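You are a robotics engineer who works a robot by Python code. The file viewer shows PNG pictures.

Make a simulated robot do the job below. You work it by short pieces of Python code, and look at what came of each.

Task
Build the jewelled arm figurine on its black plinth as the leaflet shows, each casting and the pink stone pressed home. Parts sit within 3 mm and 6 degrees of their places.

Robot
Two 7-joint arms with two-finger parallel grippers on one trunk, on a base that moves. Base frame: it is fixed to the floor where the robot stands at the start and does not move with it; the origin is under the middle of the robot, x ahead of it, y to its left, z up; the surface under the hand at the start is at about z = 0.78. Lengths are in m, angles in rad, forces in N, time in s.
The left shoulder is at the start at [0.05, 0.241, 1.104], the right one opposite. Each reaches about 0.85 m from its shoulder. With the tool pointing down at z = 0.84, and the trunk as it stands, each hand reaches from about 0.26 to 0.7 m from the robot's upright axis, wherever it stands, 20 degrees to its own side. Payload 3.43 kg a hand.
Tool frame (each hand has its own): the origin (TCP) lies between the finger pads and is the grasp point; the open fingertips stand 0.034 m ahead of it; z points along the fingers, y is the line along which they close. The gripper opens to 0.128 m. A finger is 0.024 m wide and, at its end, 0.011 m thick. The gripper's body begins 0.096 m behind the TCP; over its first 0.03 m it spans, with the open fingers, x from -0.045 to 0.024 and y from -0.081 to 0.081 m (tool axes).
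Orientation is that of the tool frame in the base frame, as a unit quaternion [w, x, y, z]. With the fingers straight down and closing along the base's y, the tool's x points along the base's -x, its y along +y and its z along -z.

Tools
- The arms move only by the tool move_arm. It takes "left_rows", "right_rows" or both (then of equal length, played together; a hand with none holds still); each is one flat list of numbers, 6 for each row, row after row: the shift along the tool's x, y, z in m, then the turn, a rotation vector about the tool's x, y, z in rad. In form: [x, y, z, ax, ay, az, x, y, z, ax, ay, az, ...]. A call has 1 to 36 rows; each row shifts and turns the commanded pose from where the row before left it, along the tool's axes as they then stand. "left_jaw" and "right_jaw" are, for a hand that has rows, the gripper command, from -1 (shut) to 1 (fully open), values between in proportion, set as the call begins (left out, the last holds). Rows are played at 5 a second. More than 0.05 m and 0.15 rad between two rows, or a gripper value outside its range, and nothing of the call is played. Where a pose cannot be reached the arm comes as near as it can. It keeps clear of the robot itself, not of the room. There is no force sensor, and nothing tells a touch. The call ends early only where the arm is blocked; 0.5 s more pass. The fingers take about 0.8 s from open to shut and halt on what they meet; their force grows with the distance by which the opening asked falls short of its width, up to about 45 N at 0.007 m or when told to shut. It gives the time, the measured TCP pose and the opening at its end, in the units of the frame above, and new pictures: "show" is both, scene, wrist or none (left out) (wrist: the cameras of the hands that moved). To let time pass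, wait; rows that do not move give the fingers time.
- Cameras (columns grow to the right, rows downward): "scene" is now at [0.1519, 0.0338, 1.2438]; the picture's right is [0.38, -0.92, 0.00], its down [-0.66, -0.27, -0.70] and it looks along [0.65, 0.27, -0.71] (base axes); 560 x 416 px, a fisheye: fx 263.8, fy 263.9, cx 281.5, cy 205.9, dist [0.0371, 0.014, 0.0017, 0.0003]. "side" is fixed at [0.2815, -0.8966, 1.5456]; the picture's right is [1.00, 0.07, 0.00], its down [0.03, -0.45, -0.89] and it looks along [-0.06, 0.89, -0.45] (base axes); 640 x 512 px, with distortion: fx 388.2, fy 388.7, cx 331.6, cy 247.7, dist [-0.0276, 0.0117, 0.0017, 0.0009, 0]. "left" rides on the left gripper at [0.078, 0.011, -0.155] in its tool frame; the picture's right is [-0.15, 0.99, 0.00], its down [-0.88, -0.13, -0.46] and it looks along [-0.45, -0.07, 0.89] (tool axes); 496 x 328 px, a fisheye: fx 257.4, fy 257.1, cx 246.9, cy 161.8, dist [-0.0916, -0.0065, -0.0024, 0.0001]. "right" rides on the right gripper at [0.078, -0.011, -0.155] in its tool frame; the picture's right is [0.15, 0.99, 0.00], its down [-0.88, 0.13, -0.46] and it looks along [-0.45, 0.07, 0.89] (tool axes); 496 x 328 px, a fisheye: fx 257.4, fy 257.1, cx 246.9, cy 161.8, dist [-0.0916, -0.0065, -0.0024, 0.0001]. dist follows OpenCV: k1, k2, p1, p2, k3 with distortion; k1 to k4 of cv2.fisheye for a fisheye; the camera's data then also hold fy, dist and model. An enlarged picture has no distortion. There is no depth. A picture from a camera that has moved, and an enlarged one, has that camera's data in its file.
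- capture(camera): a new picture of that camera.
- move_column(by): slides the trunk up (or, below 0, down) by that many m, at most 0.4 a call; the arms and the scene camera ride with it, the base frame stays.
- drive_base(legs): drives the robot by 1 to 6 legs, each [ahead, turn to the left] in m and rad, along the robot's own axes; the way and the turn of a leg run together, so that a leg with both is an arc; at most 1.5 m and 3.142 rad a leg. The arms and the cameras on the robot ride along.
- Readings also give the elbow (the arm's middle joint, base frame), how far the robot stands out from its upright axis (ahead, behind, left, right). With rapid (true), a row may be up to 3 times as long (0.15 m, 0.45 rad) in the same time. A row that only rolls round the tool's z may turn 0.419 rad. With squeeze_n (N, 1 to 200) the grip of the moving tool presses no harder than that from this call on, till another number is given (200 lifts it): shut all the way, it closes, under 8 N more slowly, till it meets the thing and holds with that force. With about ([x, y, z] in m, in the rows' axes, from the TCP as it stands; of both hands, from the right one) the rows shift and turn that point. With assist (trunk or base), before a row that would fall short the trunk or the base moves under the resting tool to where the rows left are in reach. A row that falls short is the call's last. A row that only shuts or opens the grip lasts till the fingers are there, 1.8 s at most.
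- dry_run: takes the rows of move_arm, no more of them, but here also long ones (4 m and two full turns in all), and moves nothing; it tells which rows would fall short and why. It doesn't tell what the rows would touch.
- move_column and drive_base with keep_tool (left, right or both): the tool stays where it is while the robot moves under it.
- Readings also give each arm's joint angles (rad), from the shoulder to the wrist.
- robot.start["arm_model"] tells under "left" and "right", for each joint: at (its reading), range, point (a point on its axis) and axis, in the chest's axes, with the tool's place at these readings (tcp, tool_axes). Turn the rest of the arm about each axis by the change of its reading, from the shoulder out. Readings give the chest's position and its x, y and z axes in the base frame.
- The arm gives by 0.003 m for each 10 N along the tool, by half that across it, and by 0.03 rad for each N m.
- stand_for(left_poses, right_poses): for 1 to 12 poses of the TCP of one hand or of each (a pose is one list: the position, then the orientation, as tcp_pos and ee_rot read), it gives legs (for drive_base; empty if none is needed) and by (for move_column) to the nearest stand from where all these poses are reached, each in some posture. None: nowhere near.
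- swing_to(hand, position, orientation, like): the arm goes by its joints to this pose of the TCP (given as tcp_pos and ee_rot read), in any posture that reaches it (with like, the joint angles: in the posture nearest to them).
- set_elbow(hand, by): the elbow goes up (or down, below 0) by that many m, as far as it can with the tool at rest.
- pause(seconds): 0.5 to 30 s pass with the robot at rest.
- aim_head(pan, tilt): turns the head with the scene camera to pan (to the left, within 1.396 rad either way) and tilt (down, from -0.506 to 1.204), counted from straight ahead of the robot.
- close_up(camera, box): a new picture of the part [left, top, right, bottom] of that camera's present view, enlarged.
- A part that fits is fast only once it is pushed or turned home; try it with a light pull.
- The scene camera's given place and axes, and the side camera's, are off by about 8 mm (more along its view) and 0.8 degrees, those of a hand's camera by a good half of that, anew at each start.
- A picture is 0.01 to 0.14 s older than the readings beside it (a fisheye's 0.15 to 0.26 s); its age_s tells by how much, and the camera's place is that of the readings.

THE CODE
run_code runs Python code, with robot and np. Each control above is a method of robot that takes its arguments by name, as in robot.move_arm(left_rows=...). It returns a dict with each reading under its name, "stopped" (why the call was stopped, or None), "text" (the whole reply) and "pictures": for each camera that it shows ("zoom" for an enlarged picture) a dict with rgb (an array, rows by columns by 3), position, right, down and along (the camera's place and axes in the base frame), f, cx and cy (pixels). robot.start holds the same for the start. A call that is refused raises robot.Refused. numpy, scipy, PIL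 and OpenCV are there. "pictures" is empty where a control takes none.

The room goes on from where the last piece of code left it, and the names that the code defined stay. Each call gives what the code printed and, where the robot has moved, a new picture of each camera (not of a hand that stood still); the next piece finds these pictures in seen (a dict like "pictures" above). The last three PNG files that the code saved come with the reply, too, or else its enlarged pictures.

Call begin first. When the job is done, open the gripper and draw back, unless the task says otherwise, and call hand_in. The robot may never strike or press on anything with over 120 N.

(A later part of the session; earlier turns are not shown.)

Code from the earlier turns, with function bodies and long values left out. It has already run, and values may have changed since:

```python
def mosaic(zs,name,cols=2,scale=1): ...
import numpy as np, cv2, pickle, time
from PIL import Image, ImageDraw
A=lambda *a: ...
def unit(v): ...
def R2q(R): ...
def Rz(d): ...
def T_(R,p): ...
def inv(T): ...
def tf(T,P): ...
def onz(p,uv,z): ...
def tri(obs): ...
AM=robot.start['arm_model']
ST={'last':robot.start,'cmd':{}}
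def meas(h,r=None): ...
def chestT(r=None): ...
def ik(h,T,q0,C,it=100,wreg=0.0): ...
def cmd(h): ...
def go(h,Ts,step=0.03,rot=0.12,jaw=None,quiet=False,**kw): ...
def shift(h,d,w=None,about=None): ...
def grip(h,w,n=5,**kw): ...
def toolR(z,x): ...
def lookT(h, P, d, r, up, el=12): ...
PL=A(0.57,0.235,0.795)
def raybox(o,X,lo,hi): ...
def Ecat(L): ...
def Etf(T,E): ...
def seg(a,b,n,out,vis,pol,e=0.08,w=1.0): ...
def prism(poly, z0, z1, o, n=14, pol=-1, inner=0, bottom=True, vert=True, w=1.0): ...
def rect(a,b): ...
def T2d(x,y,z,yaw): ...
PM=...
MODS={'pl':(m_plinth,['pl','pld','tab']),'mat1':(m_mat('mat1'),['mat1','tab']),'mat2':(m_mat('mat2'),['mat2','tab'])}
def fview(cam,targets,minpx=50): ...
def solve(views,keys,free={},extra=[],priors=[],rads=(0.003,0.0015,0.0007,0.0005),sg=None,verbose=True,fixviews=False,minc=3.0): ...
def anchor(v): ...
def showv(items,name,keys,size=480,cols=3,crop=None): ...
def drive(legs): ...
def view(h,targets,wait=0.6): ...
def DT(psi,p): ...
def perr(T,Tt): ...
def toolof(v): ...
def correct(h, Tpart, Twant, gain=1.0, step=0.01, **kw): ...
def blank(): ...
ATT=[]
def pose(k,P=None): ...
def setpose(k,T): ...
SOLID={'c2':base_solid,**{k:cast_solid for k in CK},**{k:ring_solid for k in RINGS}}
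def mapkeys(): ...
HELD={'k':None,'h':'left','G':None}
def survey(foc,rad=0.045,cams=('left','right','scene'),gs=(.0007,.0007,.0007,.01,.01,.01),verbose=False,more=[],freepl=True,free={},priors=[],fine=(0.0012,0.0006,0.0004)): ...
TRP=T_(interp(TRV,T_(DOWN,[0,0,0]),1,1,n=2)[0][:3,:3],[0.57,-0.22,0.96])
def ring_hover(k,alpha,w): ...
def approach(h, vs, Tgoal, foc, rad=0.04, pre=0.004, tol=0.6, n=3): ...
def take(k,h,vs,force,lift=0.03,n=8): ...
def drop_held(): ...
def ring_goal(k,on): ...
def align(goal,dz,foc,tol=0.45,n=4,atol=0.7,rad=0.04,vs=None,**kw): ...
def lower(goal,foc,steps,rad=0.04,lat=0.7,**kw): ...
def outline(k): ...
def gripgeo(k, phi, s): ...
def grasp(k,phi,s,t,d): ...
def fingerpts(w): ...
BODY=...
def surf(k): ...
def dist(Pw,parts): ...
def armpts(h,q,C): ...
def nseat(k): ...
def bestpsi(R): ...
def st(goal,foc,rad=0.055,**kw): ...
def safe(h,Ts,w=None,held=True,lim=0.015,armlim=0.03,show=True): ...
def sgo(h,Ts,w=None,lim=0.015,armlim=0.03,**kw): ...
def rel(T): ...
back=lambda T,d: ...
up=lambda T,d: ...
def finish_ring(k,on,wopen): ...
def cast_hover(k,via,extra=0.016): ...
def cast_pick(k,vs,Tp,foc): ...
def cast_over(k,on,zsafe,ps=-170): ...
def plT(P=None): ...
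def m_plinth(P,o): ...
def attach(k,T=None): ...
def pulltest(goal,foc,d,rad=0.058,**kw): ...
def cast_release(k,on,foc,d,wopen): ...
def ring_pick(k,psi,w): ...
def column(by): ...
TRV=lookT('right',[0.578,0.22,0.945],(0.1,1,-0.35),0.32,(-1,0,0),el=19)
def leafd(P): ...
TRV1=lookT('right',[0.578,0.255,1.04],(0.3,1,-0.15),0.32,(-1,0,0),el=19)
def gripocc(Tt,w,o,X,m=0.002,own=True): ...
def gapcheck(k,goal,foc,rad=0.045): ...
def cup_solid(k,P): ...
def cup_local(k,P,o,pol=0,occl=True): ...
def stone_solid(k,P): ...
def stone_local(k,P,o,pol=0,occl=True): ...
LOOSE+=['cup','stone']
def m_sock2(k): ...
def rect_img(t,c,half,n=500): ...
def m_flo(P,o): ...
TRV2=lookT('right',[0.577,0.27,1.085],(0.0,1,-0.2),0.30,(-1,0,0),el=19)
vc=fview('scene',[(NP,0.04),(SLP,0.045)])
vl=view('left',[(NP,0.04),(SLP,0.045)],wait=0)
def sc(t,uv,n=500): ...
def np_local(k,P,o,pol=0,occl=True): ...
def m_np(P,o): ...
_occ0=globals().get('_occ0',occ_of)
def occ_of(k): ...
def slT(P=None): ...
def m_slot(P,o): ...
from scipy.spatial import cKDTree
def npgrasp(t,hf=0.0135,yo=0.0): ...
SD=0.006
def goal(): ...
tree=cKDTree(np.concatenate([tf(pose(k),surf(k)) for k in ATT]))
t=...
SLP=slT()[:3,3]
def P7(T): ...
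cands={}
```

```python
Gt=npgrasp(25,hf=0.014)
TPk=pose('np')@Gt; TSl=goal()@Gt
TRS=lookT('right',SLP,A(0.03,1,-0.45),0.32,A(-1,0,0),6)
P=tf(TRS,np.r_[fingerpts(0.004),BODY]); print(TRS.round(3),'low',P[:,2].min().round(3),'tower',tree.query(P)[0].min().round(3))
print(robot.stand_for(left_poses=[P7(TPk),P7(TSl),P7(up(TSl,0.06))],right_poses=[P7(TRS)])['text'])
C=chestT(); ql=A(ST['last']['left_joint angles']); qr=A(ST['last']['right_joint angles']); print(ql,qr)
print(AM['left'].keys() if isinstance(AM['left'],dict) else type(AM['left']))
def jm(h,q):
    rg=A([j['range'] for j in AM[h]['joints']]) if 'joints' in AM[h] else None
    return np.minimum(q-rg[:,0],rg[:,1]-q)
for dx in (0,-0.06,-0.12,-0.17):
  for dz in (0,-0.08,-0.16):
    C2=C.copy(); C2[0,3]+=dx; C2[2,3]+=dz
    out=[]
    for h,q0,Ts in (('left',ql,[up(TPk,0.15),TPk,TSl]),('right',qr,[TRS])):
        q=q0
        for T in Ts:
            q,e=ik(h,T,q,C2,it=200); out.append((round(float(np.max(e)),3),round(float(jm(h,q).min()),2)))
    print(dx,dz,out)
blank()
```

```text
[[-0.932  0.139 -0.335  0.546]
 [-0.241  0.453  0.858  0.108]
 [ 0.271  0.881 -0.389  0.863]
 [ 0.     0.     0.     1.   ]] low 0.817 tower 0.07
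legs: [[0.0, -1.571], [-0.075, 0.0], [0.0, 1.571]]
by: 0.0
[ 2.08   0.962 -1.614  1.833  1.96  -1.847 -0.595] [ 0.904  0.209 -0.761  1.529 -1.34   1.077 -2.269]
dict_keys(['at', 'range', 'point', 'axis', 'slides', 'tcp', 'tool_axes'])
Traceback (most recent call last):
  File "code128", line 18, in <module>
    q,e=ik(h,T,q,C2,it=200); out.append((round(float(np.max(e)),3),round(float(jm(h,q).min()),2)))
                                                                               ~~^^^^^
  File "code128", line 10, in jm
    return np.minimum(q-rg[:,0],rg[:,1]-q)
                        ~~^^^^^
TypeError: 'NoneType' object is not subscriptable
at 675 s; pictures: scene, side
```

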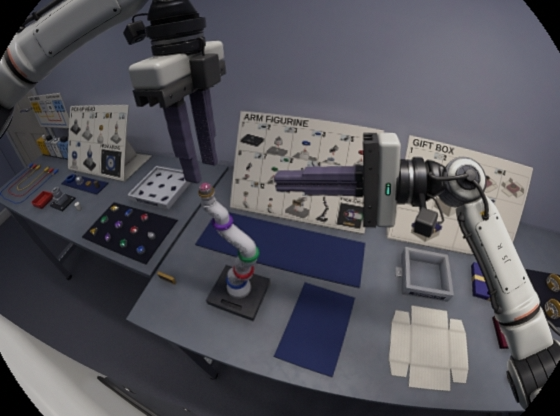

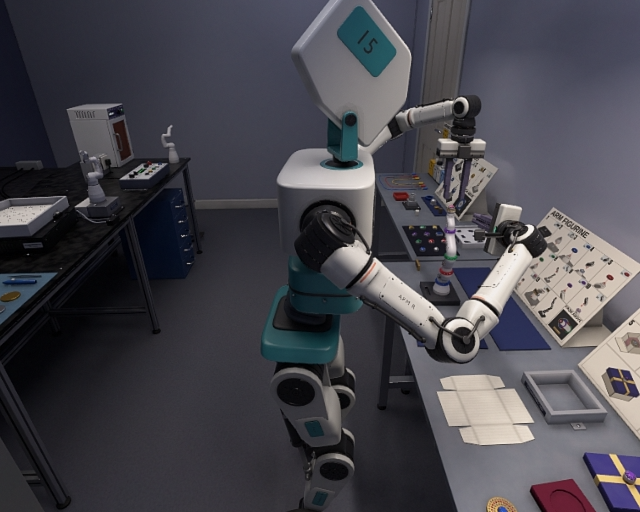

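```python
def jm(h,q):
    rg=A(AM[h]['range']); return np.minimum(q-rg[:,0],rg[:,1]-q)
print(A(AM['left']['range']).T, A(AM['right']['range']).T)
for dx in (0,-0.06,-0.12,-0.17):
  for dz in (0,-0.08,-0.16):
    C2=C.copy(); C2[0,3]+=dx; C2[2,3]+=dz
    out=[]
    for h,q0,Ts in (('left',ql,[DT(-86,A(0.55,0.44,1.1)),DT(-40,A(0.5,0.44,1.0)),up(TPk,0.1),TPk,TSl]),('right',qr,[TRV1,TRV,TRS])):
        q=q0
        for T in Ts:
            q,e=ik(h,T,q,C2,it=200); out.append((round(float(np.max(e)),3),round(float(jm(h,q).min()),2)))
    print(dx,dz,out[2:5],out[-1])
blank()
```

```text
[[-1.1519 -0.4014 -2.5656  0.0349 -2.8623 -2.0071 -3.002 ]
 [ 2.9671  2.5656  2.5656  2.5133  2.8623  2.0071  3.002 ]] [[-1.1519 -0.4014 -2.5656  0.0349 -2.8623 -2.0071 -3.002 ]
 [ 2.9671  2.5656  2.5656  2.5133  2.8623  2.0071  3.002 ]]
0 0 [(0.0, 0.17), (0.0, 0.18), (0.0, 0.1)] (0.0, 0.32)
0 -0.08 [(0.0, 0.13), (0.0, 0.11), (0.018, 0.03)] (0.0, 0.55)
0 -0.16 [(0.0, 0.07), (0.0, 0.14), (0.029, 0.03)] (0.0, 0.74)
-0.06 0 [(0.0, 0.34), (0.0, 0.41), (0.0, 0.29)] (0.0, 0.19)
-0.06 -0.08 [(0.0, 0.3), (0.0, 0.36), (0.0, 0.16)] (0.0, 0.42)
-0.06 -0.16 [(0.0, 0.2), (0.0, 0.03), (0.0, 0.12)] (0.0, 0.61)
-0.12 0 [(0.0, 0.53), (0.0, 0.55), (0.0, 0.49)] (0.006, 0.03)
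-0.12 -0.08 [(0.0, 0.5), (0.0, 0.55), (0.0, 0.38)] (0.0, 0.24)
-0.12 -0.16 [(0.0, 0.36), (0.0, 0.21), (0.0, 0.3)] (0.0, 0.44)
-0.17 0 [(0.0, 0.71), (0.0, 0.62), (0.0, 0.68)] (0.038, 0.03)
-0.17 -0.08 [(0.0, 0.68), (0.0, 0.67), (0.0, 0.57)] (0.008, 0.03)
-0.17 -0.16 [(0.0, 0.1), (0.0, 0.03), (0.0, 0.19)] (0.0, 0.21)
at 675 s; pictures: a.png
```

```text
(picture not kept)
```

```python
T1=shift('left',[0,0.06,0.0]); T2=DT(-80,A(0.57,0.44,1.14)); T3=DT(-10,A(0.58,0.45,1.06))
sgo('left',[T1,T2,T3],0.036,lim=0.015)
R1=back(cmd('right'),0.06); R2=up(TRS,0.19); R2[:3,3]+=[0.08,-0.08,0]
sgo('right',[R1,R2],0.004)
blank()
```

```text
left hand-tower 27 arm-tower 199 low 1.026 leaflet 312 ik 0.000 jointmargin 0.06 [ 1.96  1.35 -1.77  1.74  1.68 -1.74  0.21] every row is in reach
left at [0.5794 0.4497 1.0606] err [-0.6  -0.3   0.6  -0.01 -0.11  0.13] w 0.0362
right hand-tower 109 arm-tower 302 low 1.007 leaflet 284 ik 0.000 jointmargin 0.55 [ 0.95  0.37 -0.75  1.4  -1.19  1.46 -2.4 ] every row is in reach
right at [0.6277 0.0263 1.0529] err [ 1.45 -2.11 -0.21 -0.12  0.07  0.13] w 0.003
at 680 s; pictures: scene, right, left, side, a.png
```

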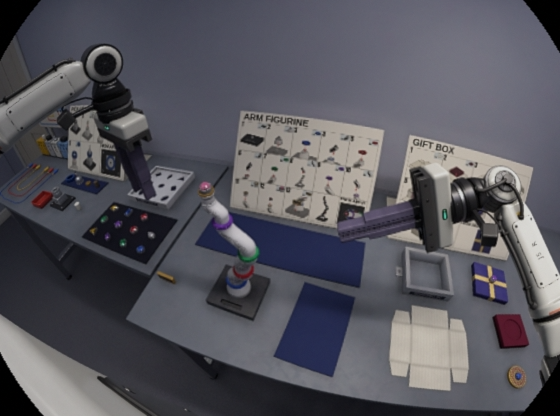

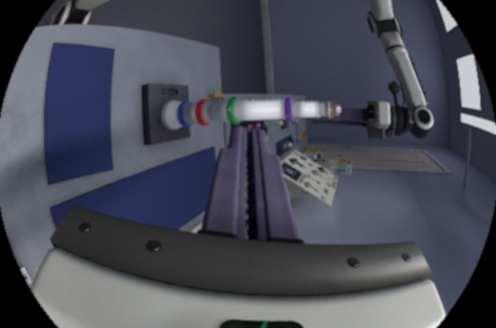

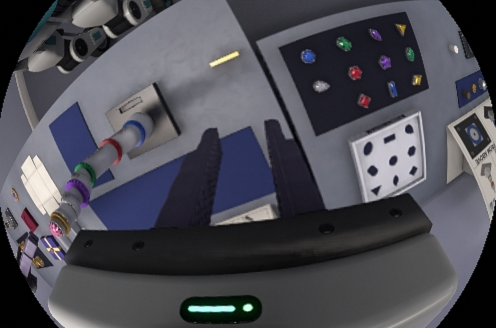

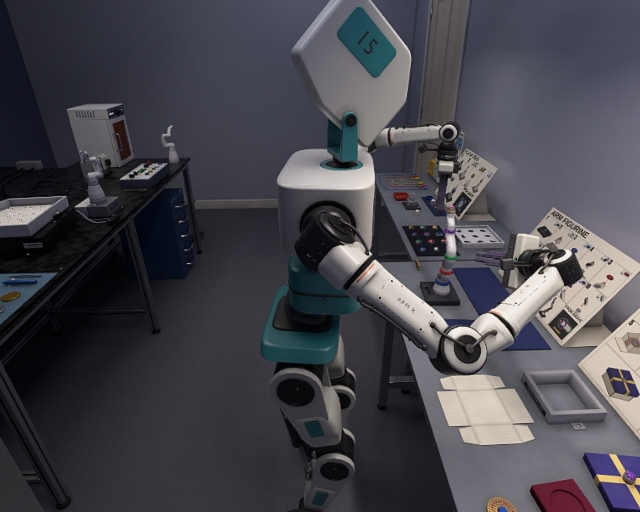

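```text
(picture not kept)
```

```python
r=ST['last']; print([ (k,r[k]) for k in r if 'elbow' in k])
assert r['right_elbow'][2]>1.0 if 'right_elbow' in r else True
r=drive([[-0.10,0.0]]); print(r['stopped'])
column(-0.09)
r=ST['last']; print([ (k,r[k]) for k in r if 'elbow' in k])
blank()
```

```text
[('left_elbow', [0.2979, 0.5422, 1.2394]), ('right_elbow', [0.4715, -0.3359, 1.0535])]
[0.0717, 0.0026, 0.001] [0.4814, 0.4495, 1.0612] [0.5273, 0.0254, 1.0518] [0.0713, -0.0006, 1.2138]
None
chest [0.0713, -0.0012, 1.1229] [0.4821, 0.4488, 0.9702] [0.5266, 0.0256, 0.9632] [-0.295, 0.106]
[('left_elbow', [0.1997, 0.5405, 1.1524]), ('right_elbow', [0.3704, -0.3385, 0.9659])]
at 683 s; pictures: scene, right, left, side, a.png
```

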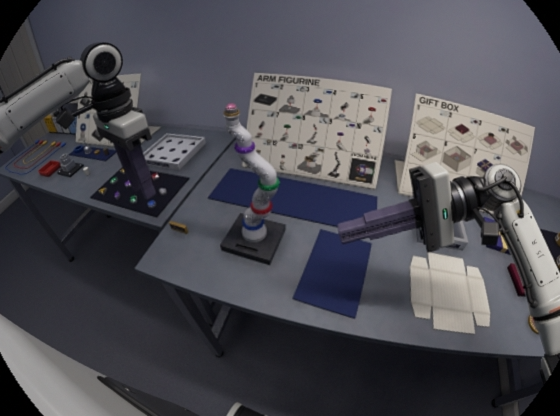

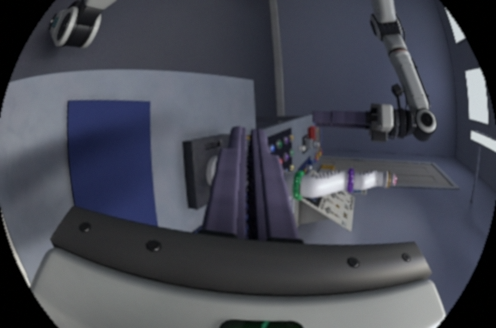

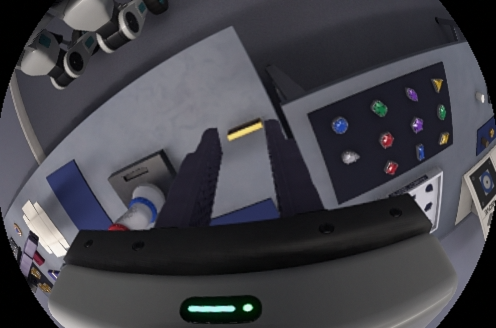

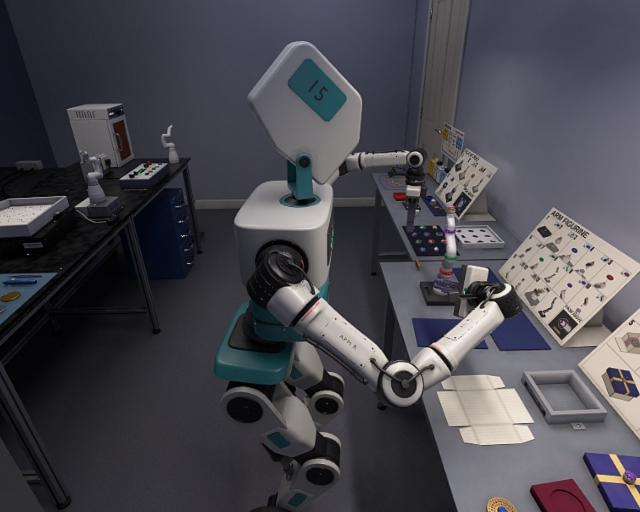

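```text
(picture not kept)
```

```python
NP=tf(pose('np'),A(0,0,0.011)); MT=[(PL,0.09),(A(0.56,0.07,0.79),0.11),(A(0.76,0.25,0.79),0.16)]
def occs(vs,ks):
    for v in vs: v['occ']=v['occ']+[occ_of(j) for j in ks]
    return vs
grip('left',0.075)
va=view('left',[(NP,0.04),(SLP,0.04)]+MT)
vb=fview('scene',[(NP,0.04),(SLP,0.04)]+MT)
occs([va,vb],ATT)
solve([va,vb],mapkeys()+ATT,rads=(0.005,0.003,0.0015,0.0007)); anchor(va)
sgo('left',[up(TPk,0.07)],0.075)
vd=view('left',[(NP,0.04),(SLP,0.04)]+MT); occs([vd],ATT)
solve([vd],mapkeys()+ATT,rads=(0.003,0.0015,0.0007))
showv([(va,0),(vb,0),(vd,0),(va,1),(vb,1),(vd,1)],'a.png',['np','slot','pl'],500)
```

```text
left width 0.0749 err [0. 0. 0. 0. 0. 0.]
edges 758 median |res| mm 0.108 within .25mm 0.81
 view 0 left vs reading [-2.   1.7 -1.9 -0.6 -1.2  8.1] sd [0.31 0.18 0.41 0.66 1.14 0.47]
 view 1 scene [ 0.1 -0.9  1.  -1.5 -0.3 -0.8] sd [0.15 0.12 0.08 0.21 0.27 0.18]
left hand-tower 99 arm-tower 155 low 0.860 leaflet 285 ik 0.000 jointmargin 0.33 [ 1.8   1.58 -1.85  2.08  1.3  -1.17  0.63] every row is in reach
left at [0.5067 0.4313 0.8924] err [-1.98 -3.22 -3.41  0.19 -0.09  0.27] w 0.0749
edges 430 median |res| mm 0.117 within .25mm 0.80
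 view 0 left vs reading [ 0.2  0.8 -0.7  0.5  1.   0.2] sd [0.08 0.06 0.12 0.3  0.35 0.29]
at 688 s; pictures: scene, left, side, a.png
```

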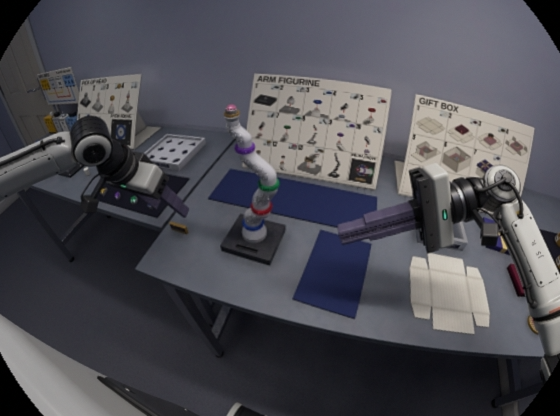

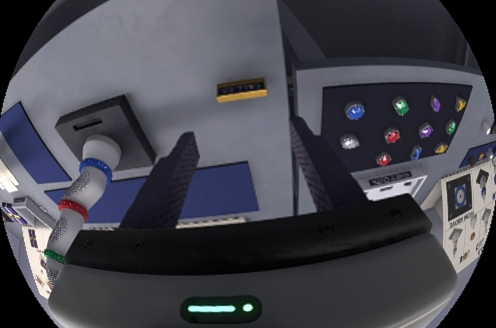

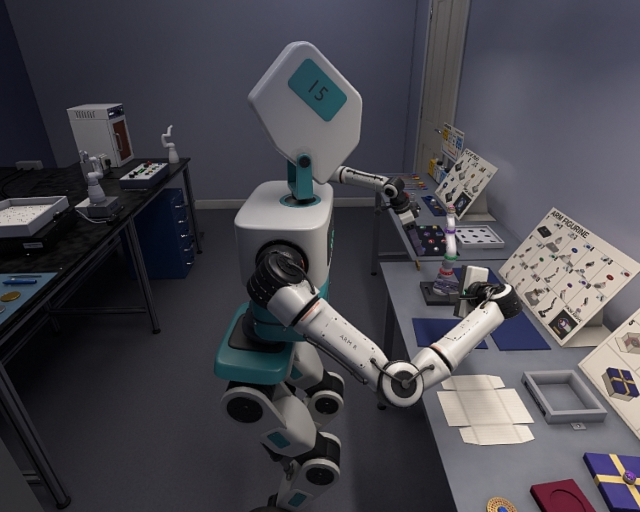

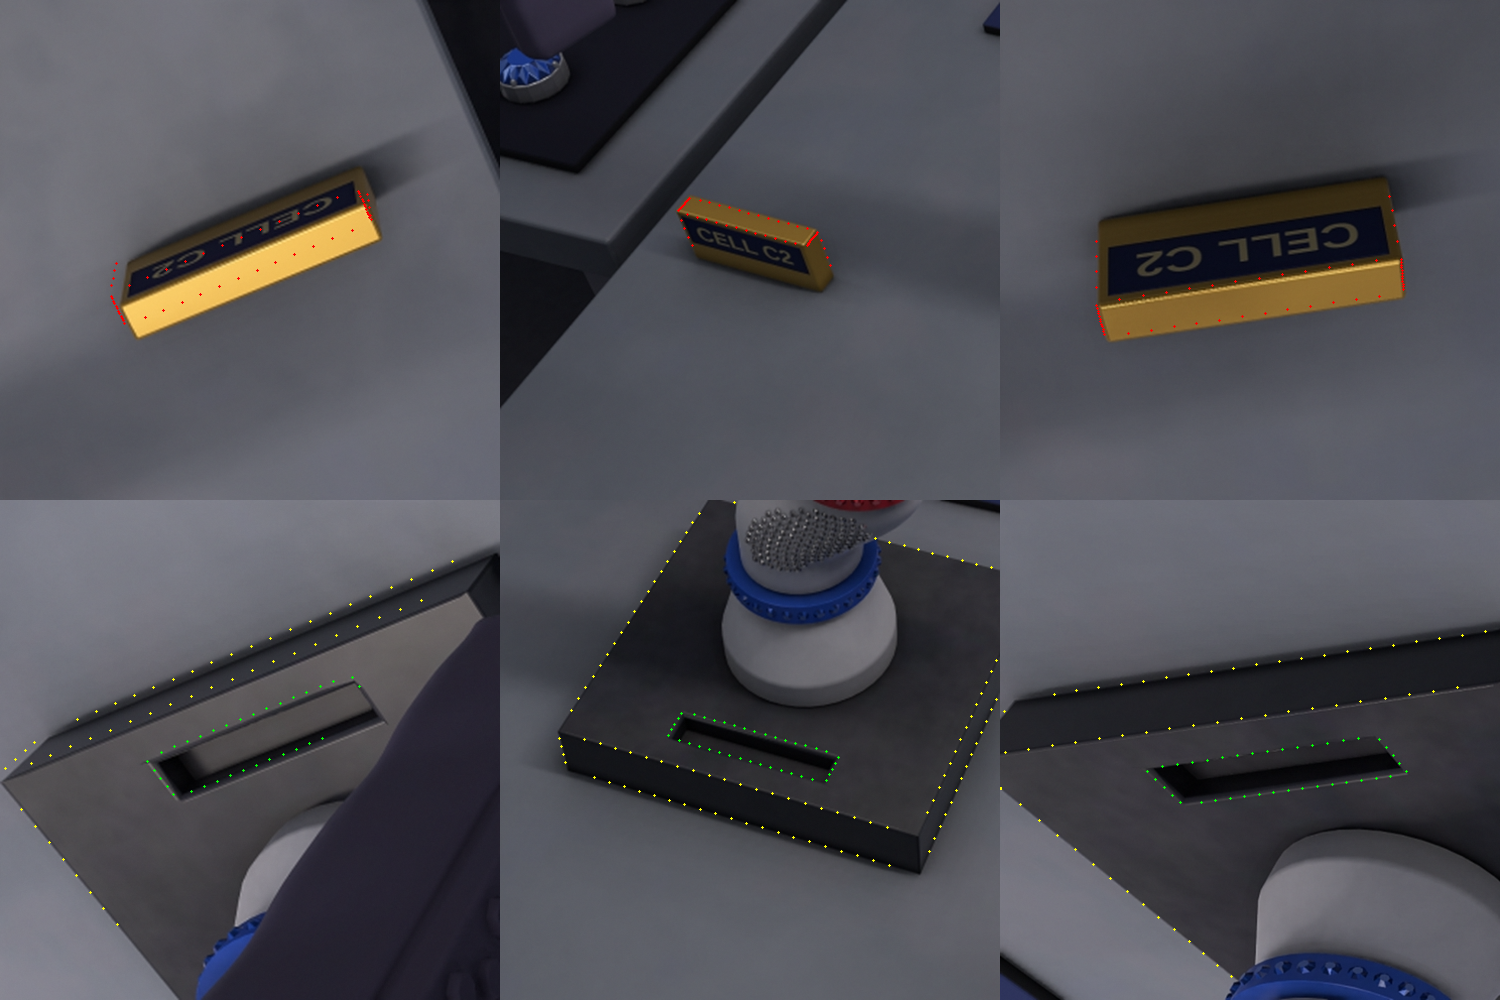

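```python
anchor(vd)
flat=lambda k:[((lambda P:(lambda T:A(T[2,3]-0.781,T[2,0],T[2,1])/A(1e-4,1e-3,1e-3))(pose(k,P))),[k+'_p'])]
VV=[vc,vl,vb,vd]
solve(VV,mapkeys()+ATT+['np','slot'],{'np_p':None,'np_s':None,'slot':[0,1,2,3],'pl':None},priors=flat('np'),rads=(0.0015,0.0007,0.0005))
print(PM['np_s'],PM['slot'],pose('np'),PM['pl'])
showv([(vl,0),(vb,0),(vd,0),(vl,1),(vb,1),(vd,1)],'a.png',['np','slot','pl'],520)
```

```text
edges 1910 median |res| mm 0.106 within .25mm 0.80
 view 0 scene [ 0.2 -0.   0.1  0.2  0.   0.5] sd [0.4  0.36 0.32 0.65 0.69 0.43]
 view 1 left vs reading [ 1.1  0.9 -0.7  1.7 -0.8 -1.1] sd [0.08 0.08 0.18 0.14 0.18 0.58]
 view 2 scene [-0.3 -0.4  0.3 -0.6  0.8  0.7] sd [0.16 0.15 0.1  0.24 0.3  0.25]
 view 3 left vs reading [-0.2  0.8 -0.6  0.7  1.3  1. ] sd [0.12 0.08 0.12 0.32 0.37 0.33]
  np_p [ 0.12  0.15  0.    0.16  0.44 -0.44] sd [0.08 0.14 0.1  0.99 0.93 1.79]
  np_s [49.24  7.22 23.63] sd [0.05 0.06 0.15]
  slot [  0.11 -41.02  52.79  11.06   0.  ] sd [0.05 0.03 0.1  0.06]
  pl [573.64 247.67  68.22] sd [0.06 0.05 0.6 ]
[0.0492 0.0072 0.0236] [ 0.0001 -0.041   0.0528  0.0111  0.    ] [[ 0.0815  0.9967 -0.0001  0.5232]
 [-0.9967  0.0815 -0.0005  0.4356]
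 [-0.0004  0.0002  1.      0.781 ]
 [ 0.      0.      0.      1.    ]] [0.5736 0.2477 0.0682]
at 688 s; pictures: a.png
```

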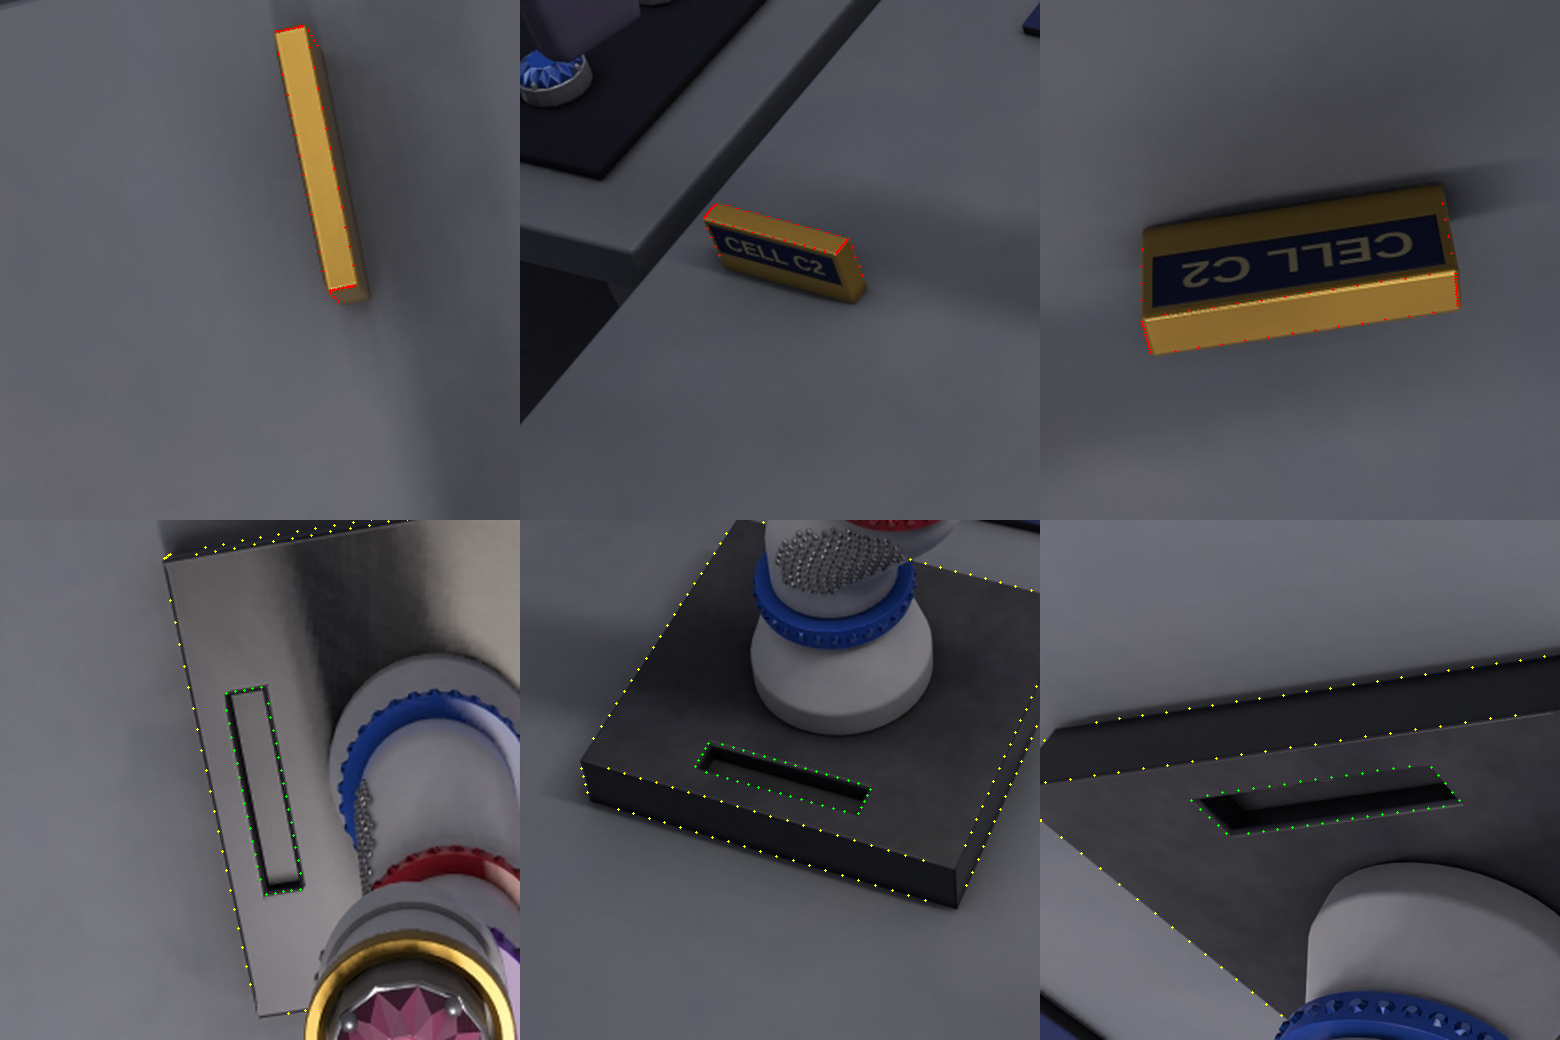

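```python
def onplane(t,uv,T,ax,val):
    p0=A(onz(t,uv,0.70)).ravel(); p1=A(onz(t,uv,0.85)).ravel(); a=tf(inv(T),p0); b=tf(inv(T),p1); s=(val-a[ax])/(b[ax]-a[ax]); return a+s*(b-a)
t=vd['tiles'][0]
for uv in [(113,257),(398,215),(406,262),(113,307)]: print((onplane(t,sc(t,uv,520),pose('np'),1,-0.0036)*1000).round(2))
t=vd['tiles'][1]
for uv in [(203,293),(405,262)]: print((onplane(t,sc(t,uv,520),slT(),1,0.0042)*1000).round(2))
t=vb['tiles'][1]
for uv in [(193,241),(340,283)]: print((onplane(t,sc(t,uv,520),slT(),1,0.0042)*1000).round(2))
ims=[Image.fromarray(np.clip((v['tiles'][1]['rgb']/255.)**0.5*255,0,255).astype(np.uint8)).resize((780,780),Image.LANCZOS) for v in (va,vd,vb,vl)]
mosaic(ims,'a.png',2)
```

```text
[22.8  -3.6   8.07]
[-23.65  -3.6    8.57]
[-23.52  -3.6   21.11]
[22.74 -3.6  21.23]
[24.97  4.2  -5.66]
[-21.05   4.2   -6.57]
[-25.82   4.2   -7.83]
[22.62  4.2  -7.83]
at 688 s; pictures: a.png
```

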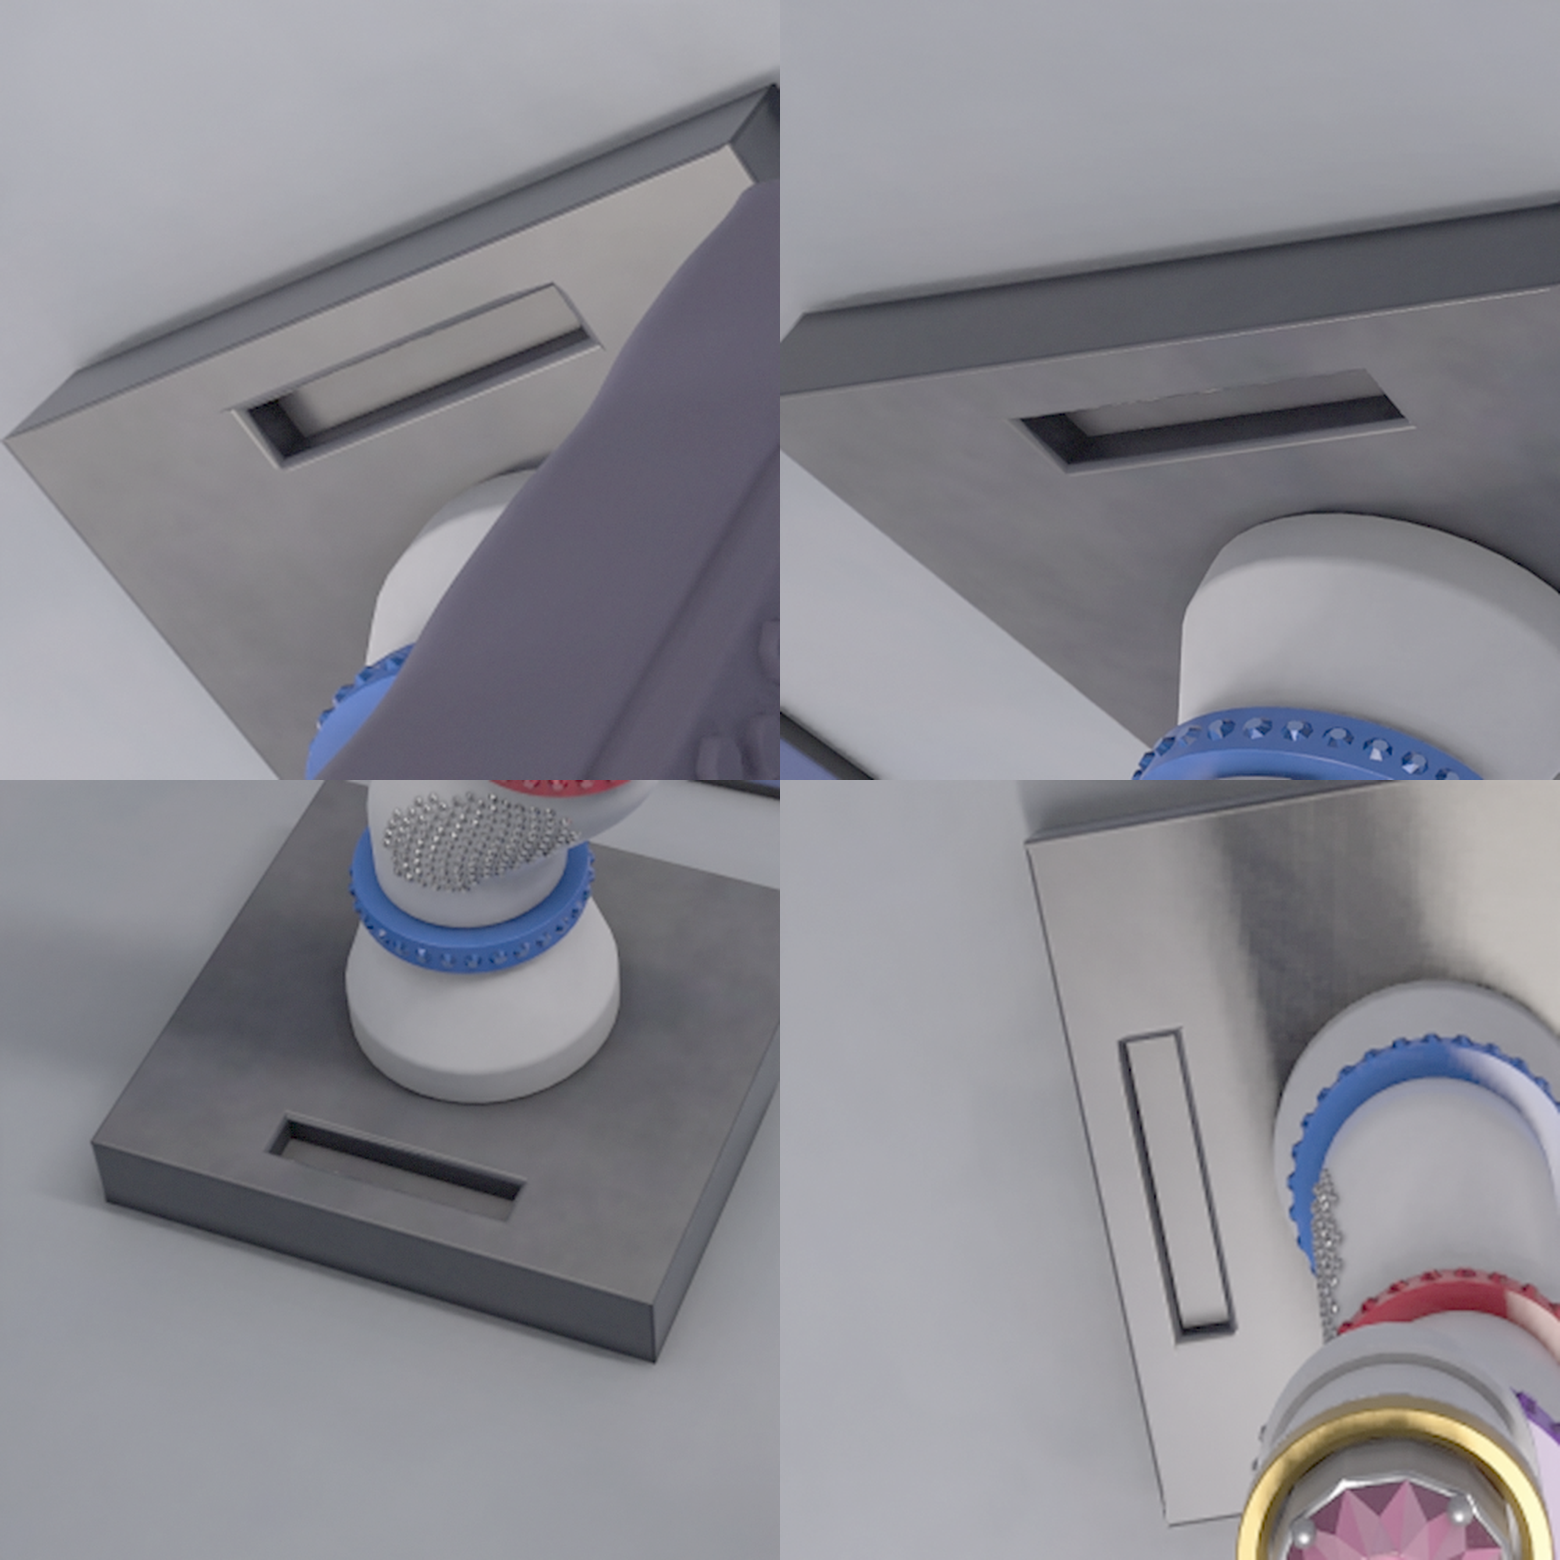

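```python
t=vd['tiles'][1]; print((onplane(t,sc(t,(310,436),780),slT(),1,0.0042)*1000).round(2))
t=vb['tiles'][1]; print((onplane(t,sc(t,(288,357),780),slT(),1,0.0042)*1000).round(2),(onplane(t,sc(t,(400,386),780),slT(),1,0.0042)*1000).round(2))
PM['np_t']=A(0.0231,0.0083,0.0212)
def np_local(k,P,o,pol=0,occl=True):
    L,Tk,H=P['np_s']; a,z0,z1=P['np_t']; y=-Tk/2; fv=bool(o[1]<y-0.03)
    Es=[prism(rect(L,Tk),0.0012,H,o,n=12,pol=0,inner=0.3,bottom=False)]
    Es+=[seg(A(-a,y,z0),A(a,y,z0),14,A(0,0,-1),fv,0),seg(A(-a,y,z1),A(a,y,z1),14,A(0,0,1),fv,0),seg(A(-a,y,z0),A(-a,y,z1),6,A(-1,0,0),fv,0),seg(A(a,y,z0),A(a,y,z1),6,A(1,0,0),fv,0)]
    return Ecat(Es)
MODS['np']=(m_np,['np_p','np_s','np_t'])
solve(VV,mapkeys()+ATT+['np','slot'],{'np_p':None,'np_s':None,'np_t':None},priors=flat('np'),rads=(0.0008,0.0005,0.0004))
LOOSE.append('np')
Gt=npgrasp(25,hf=0.015); TPk=pose('np')@Gt
anchor(vd); grip('left',0.066); go('left',[up(TPk,0.022)],step=0.01)
ve=view('left',[(NP,0.045),(SLP,0.04)]+MT); vf=fview('scene',[(NP,0.045),(SLP,0.04)]+MT); occs([ve,vf],ATT)
solve([ve,vf],mapkeys()+ATT+['slot'],rads=(0.002,0.0012,0.0006,0.0004))
print(perr(toolof(ve),TPk).round(2))
showv([(vd,0),(ve,0),(vf,0)],'a.png',['np'],520)
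```

```text
[24.5   4.2  -6.38]
[-26.03   4.2   -6.38] [-1.13  4.2  -5.38]
edges 2025 median |res| mm 0.103 within .25mm 0.80
 view 0 scene [-0.2  0.1 -0.   0.2  0.4  0.1] sd [0.38 0.35 0.32 0.64 0.63 0.36]
 view 1 left vs reading [ 1.2  1.  -1.   1.7 -0.8 -2.1] sd [0.06 0.03 0.18 0.13 0.17 0.48]
 view 2 scene [-0.1 -0.   0.  -0.   0.1  0. ] sd [0.13 0.12 0.08 0.21 0.23 0.15]
 view 3 left vs reading [-0.2  0.8 -0.6  0.7  1.3  0.9] sd [0.06 0.05 0.11 0.28 0.35 0.21]
  np_p [ 0.03  0.04 -0.   -0.35  0.52 -2.95] sd [0.06 0.08 0.1  0.98 0.93 1.3 ]
  np_s [49.18  7.5  23.62] sd [0.06 0.06 0.15]
  np_t [23.08  8.41 21.68] sd [0.04 0.16 0.16]
left width 0.0659 err [ 0.16 -0.45 -0.83  0.06 -0.11  0.09]
left at [0.5068 0.4346 0.8495] err [-1.94  0.08  0.68  0.05 -0.11  0.42] w 0.0659
edges 1226 median |res| mm 0.096 within .25mm 0.85
 view 0 left vs reading [-1.   0.4 -0.   1.4  1.1  1.4] sd [0.05 0.03 0.09 0.36 0.49 0.19]
 view 1 scene [-0.2 -1.3  1.3 -2.   0.5 -0.1] sd [0.11 0.12 0.08 0.21 0.2  0.13]
[-0.52  0.2  23.06 -0.02 -0.    0.32]
at 692 s; pictures: scene, left, side, a.png
```

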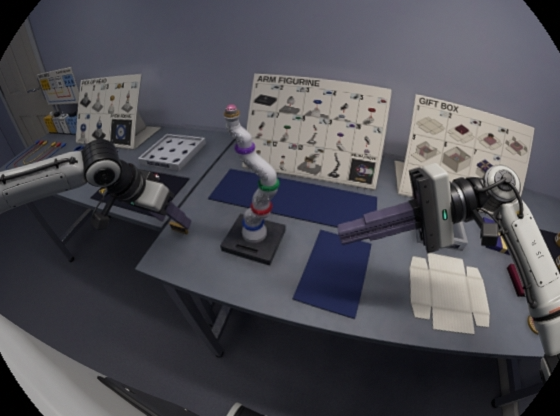

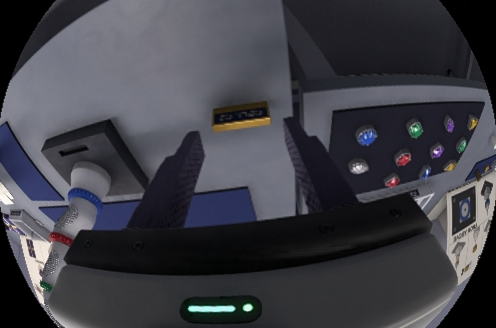

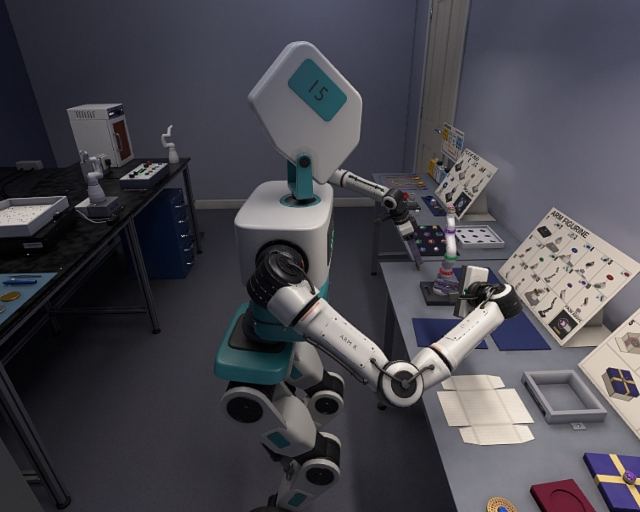

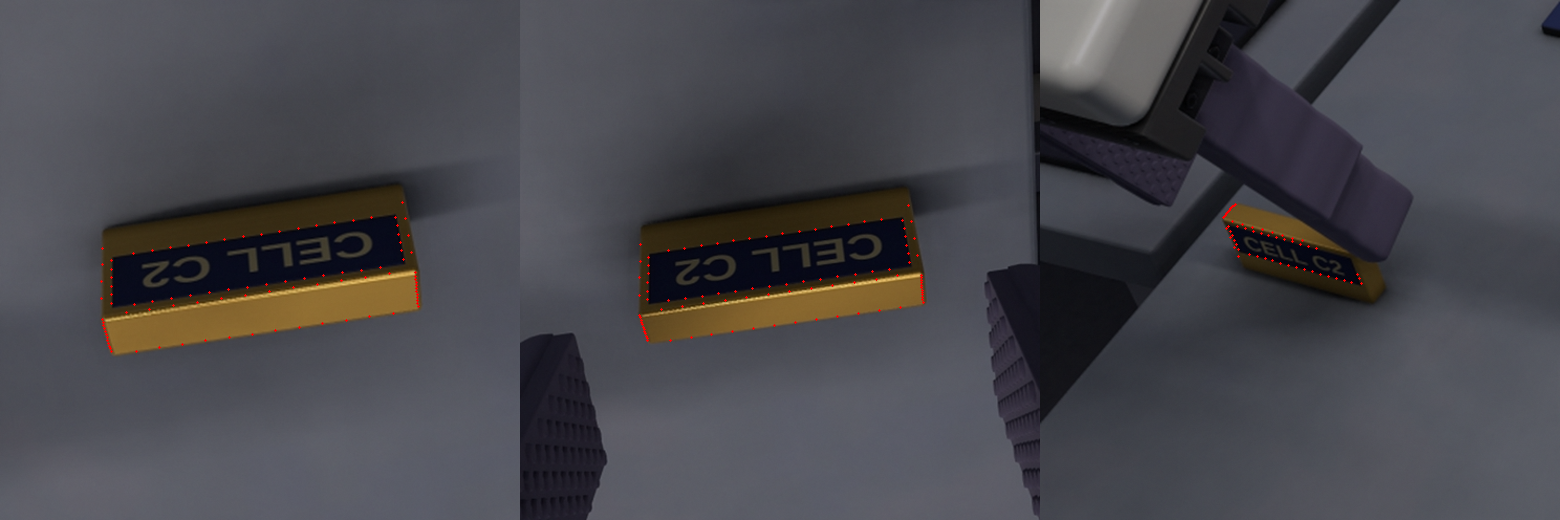

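```python
anchor(ve); go('left',[up(TPk,0.005)],step=0.005,quiet=True)
def lk():
    ve=view('left',[(NP,0.045),(SLP,0.04)]+MT); vf=fview('scene',[(NP,0.045),(SLP,0.04)]+MT); occs([ve,vf],ATT)
    solve([ve,vf],mapkeys()+ATT+['slot'],rads=(0.002,0.0012,0.0006,0.0004),verbose=False)
    e=perr(toolof(ve),TPk); print(e.round(2)); return [ve,vf],e
vs,e=lk()
for i in range(3):
    correct('left',toolof(vs[0]),TPk,step=0.003); vs,e=lk()
    if np.abs(e[:3]).max()<0.7: break
showv([(v,0) for v in vs],'a.png',['np'],600,2)
```

```text
[ 1.36  1.24  5.84 -0.07  0.01 -0.15]
[ 0.49 -0.55  0.52 -0.06 -0.02 -0.17]
at 695 s; pictures: scene, left, side, a.png
```

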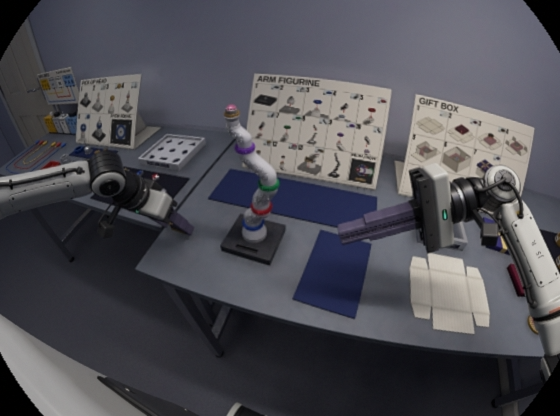

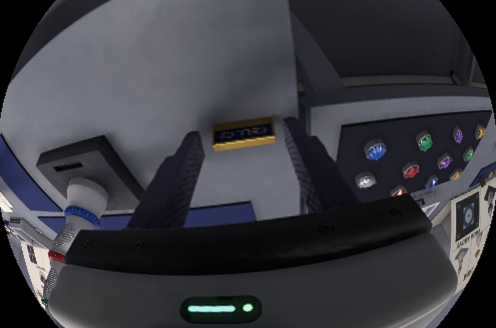

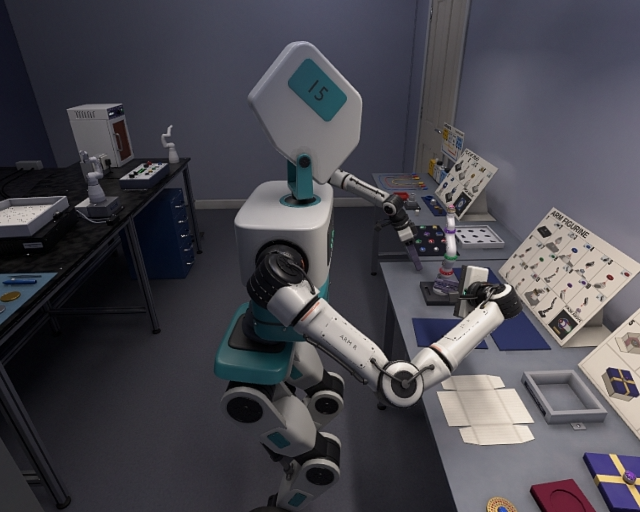

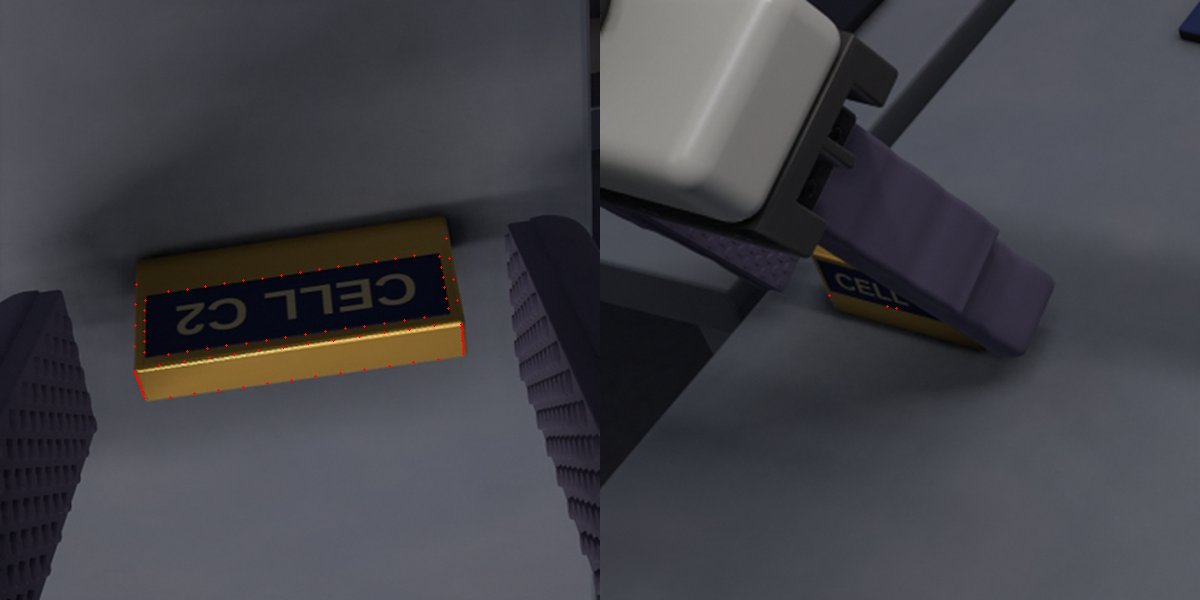

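```python
grip('left',0.055)
take('np','left',vs,25,lift=0.03)
foc=tf(meas('left')@HELD['G'],A(0,0,0.011))
vs=survey(foc,0.045,cams=('left','scene'),gs=(.001,.001,.001,.02,.02,.02),freepl=False)
print(HELD['G'], perr(inv(HELD['G']),Gt).round(2))
showv([(v,0) for v in vs],'a.png',['np'],600,2)
```

```text
left width 0.055 err [ 1.22  0.12  1.02 -0.12  0.02 -0.35]
left width 0.0493 err [ 1.22  0.22  1.02 -0.12  0.02 -0.35]
left at [0.5088 0.4339 0.8563] err [-0.42 -0.07 -1.04 -0.02  0.15  0.09] w 0.0493
plinth [0. 0. 0.] tool-cmd [-0.13  0.47 -1.39 -0.    0.09  0.05] dG [-0.1 -0.5 -0.5 -0.3 -0.6 -0.2]
[[-0.0051 -0.9105 -0.4135  0.0069]
 [-1.      0.008  -0.0053  0.0002]
 [ 0.0082  0.4134 -0.9105  0.0474]
 [ 0.      0.      0.      1.    ]] [-0.15  1.05  0.18 -0.58 -0.3  -0.46]
at 701 s; pictures: scene, left, side, a.png
```

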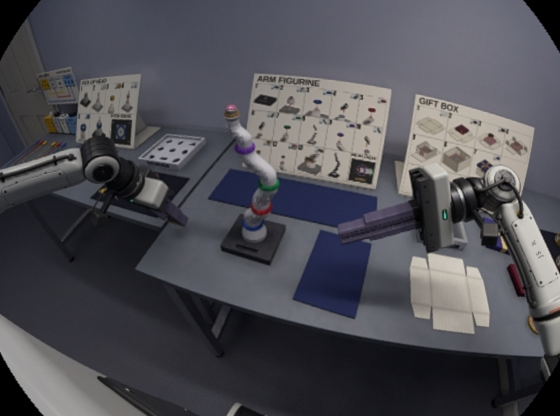

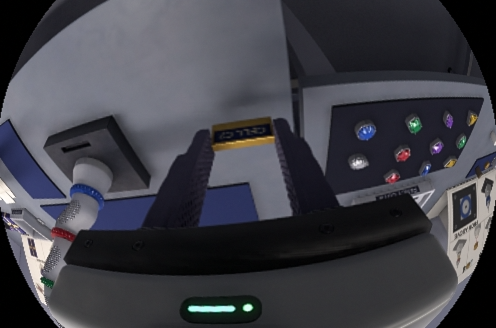

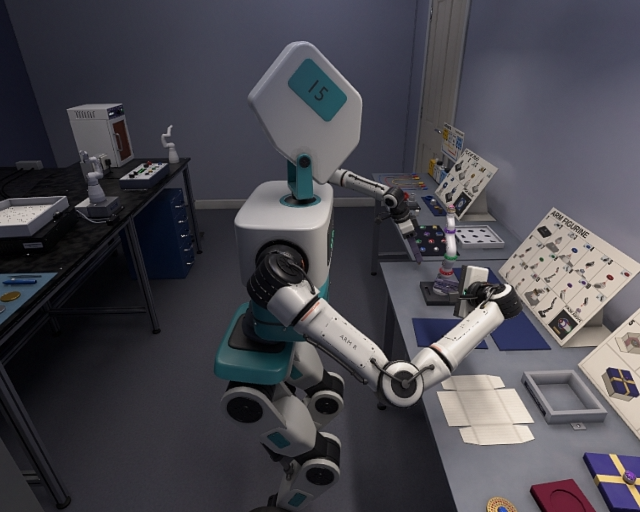

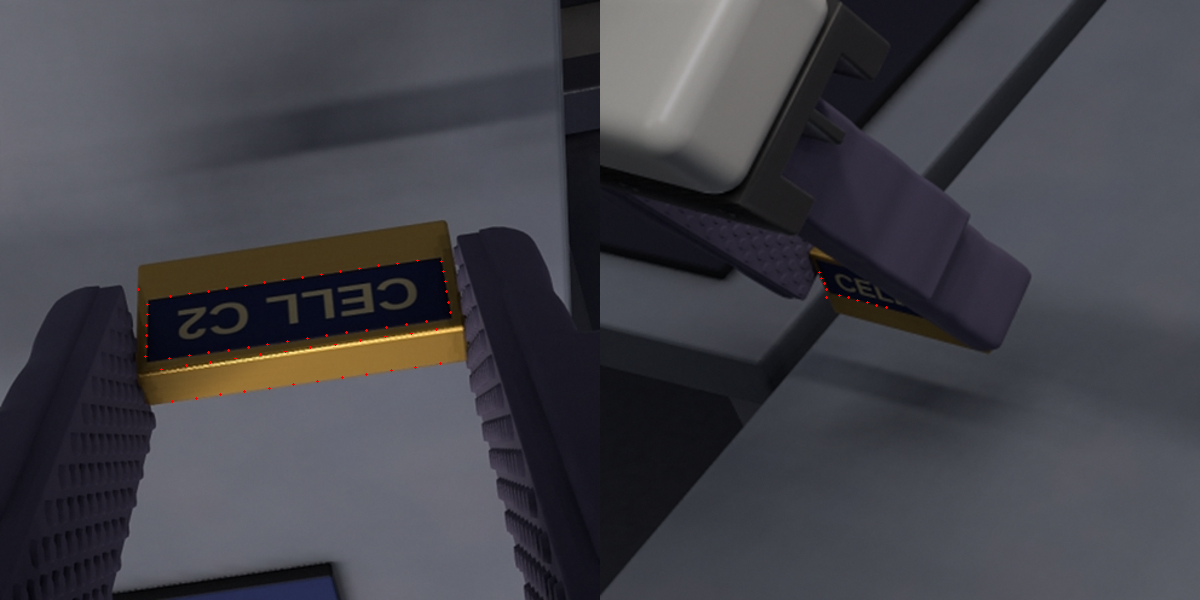

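```python
SD=0.0063
TSl=goal()@inv(HELD['G'])
W1=up(TSl,0.04); W1[:3,3]+=plT()[:3,:3]@A(-0.18,-0.025,0)
W2=up(TSl,0.04); W2[:3,3]+=plT()[:3,:3]@A(0,-0.025,0)
anchor(vs[0])
sgo('left',[W1,W2],0.049,lim=0.012,step=0.02)
sgo('right',[up(TRS,0.04),TRS],0.004)
print(ST['last']['right_elbow'],ST['last']['left_elbow'])
_mk0=globals().get('_mk0',mapkeys)
def mapkeys(): return _mk0()+['slot']
foc=tf(goal(),A(0,0,0.02))
vs=survey(foc,0.05,gs=(.0007,.0007,.0007,.015,.015,.01),freepl=False); print(perr(pose('np'),goal()).round(2))
showv([(v,0) for v in vs],'a.png',['np','slot','pl'],520)
```

```text
left hand-tower 38 arm-tower 109 low 0.818 leaflet 275 ik 0.000 jointmargin 0.18 [ 1.67  1.11 -1.8   2.33  1.1  -1.33  1.36] every row is in reach
left at [0.493  0.2405 0.8804] err [-1.48 -1.8  -0.13  0.43 -0.18  0.33] w 0.049
right hand-tower 67 arm-tower 225 low 0.817 leaflet 243 ik 0.000 jointmargin 0.34 [ 0.92  0.12 -0.86  1.03 -1.29  1.36 -2.66] every row is in reach
right at [0.5502 0.1081 0.8629] err [ 3.95 -0.31 -0.21 -0.15  0.13  0.03] w 0.003
[0.3788, -0.2606, 0.9471] [0.276, 0.5081, 1.14]
plinth [0. 0. 0.] tool-cmd [-1.07 -1.43 -0.06  0.32 -0.22  0.23] dG [-0.7 -0.7  0.1 -0.3 -0.1 -0.1]
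[-25.07  -3.52  40.19   0.54  -0.31   0.46]
at 706 s; pictures: scene, right, left, side, a.png
```

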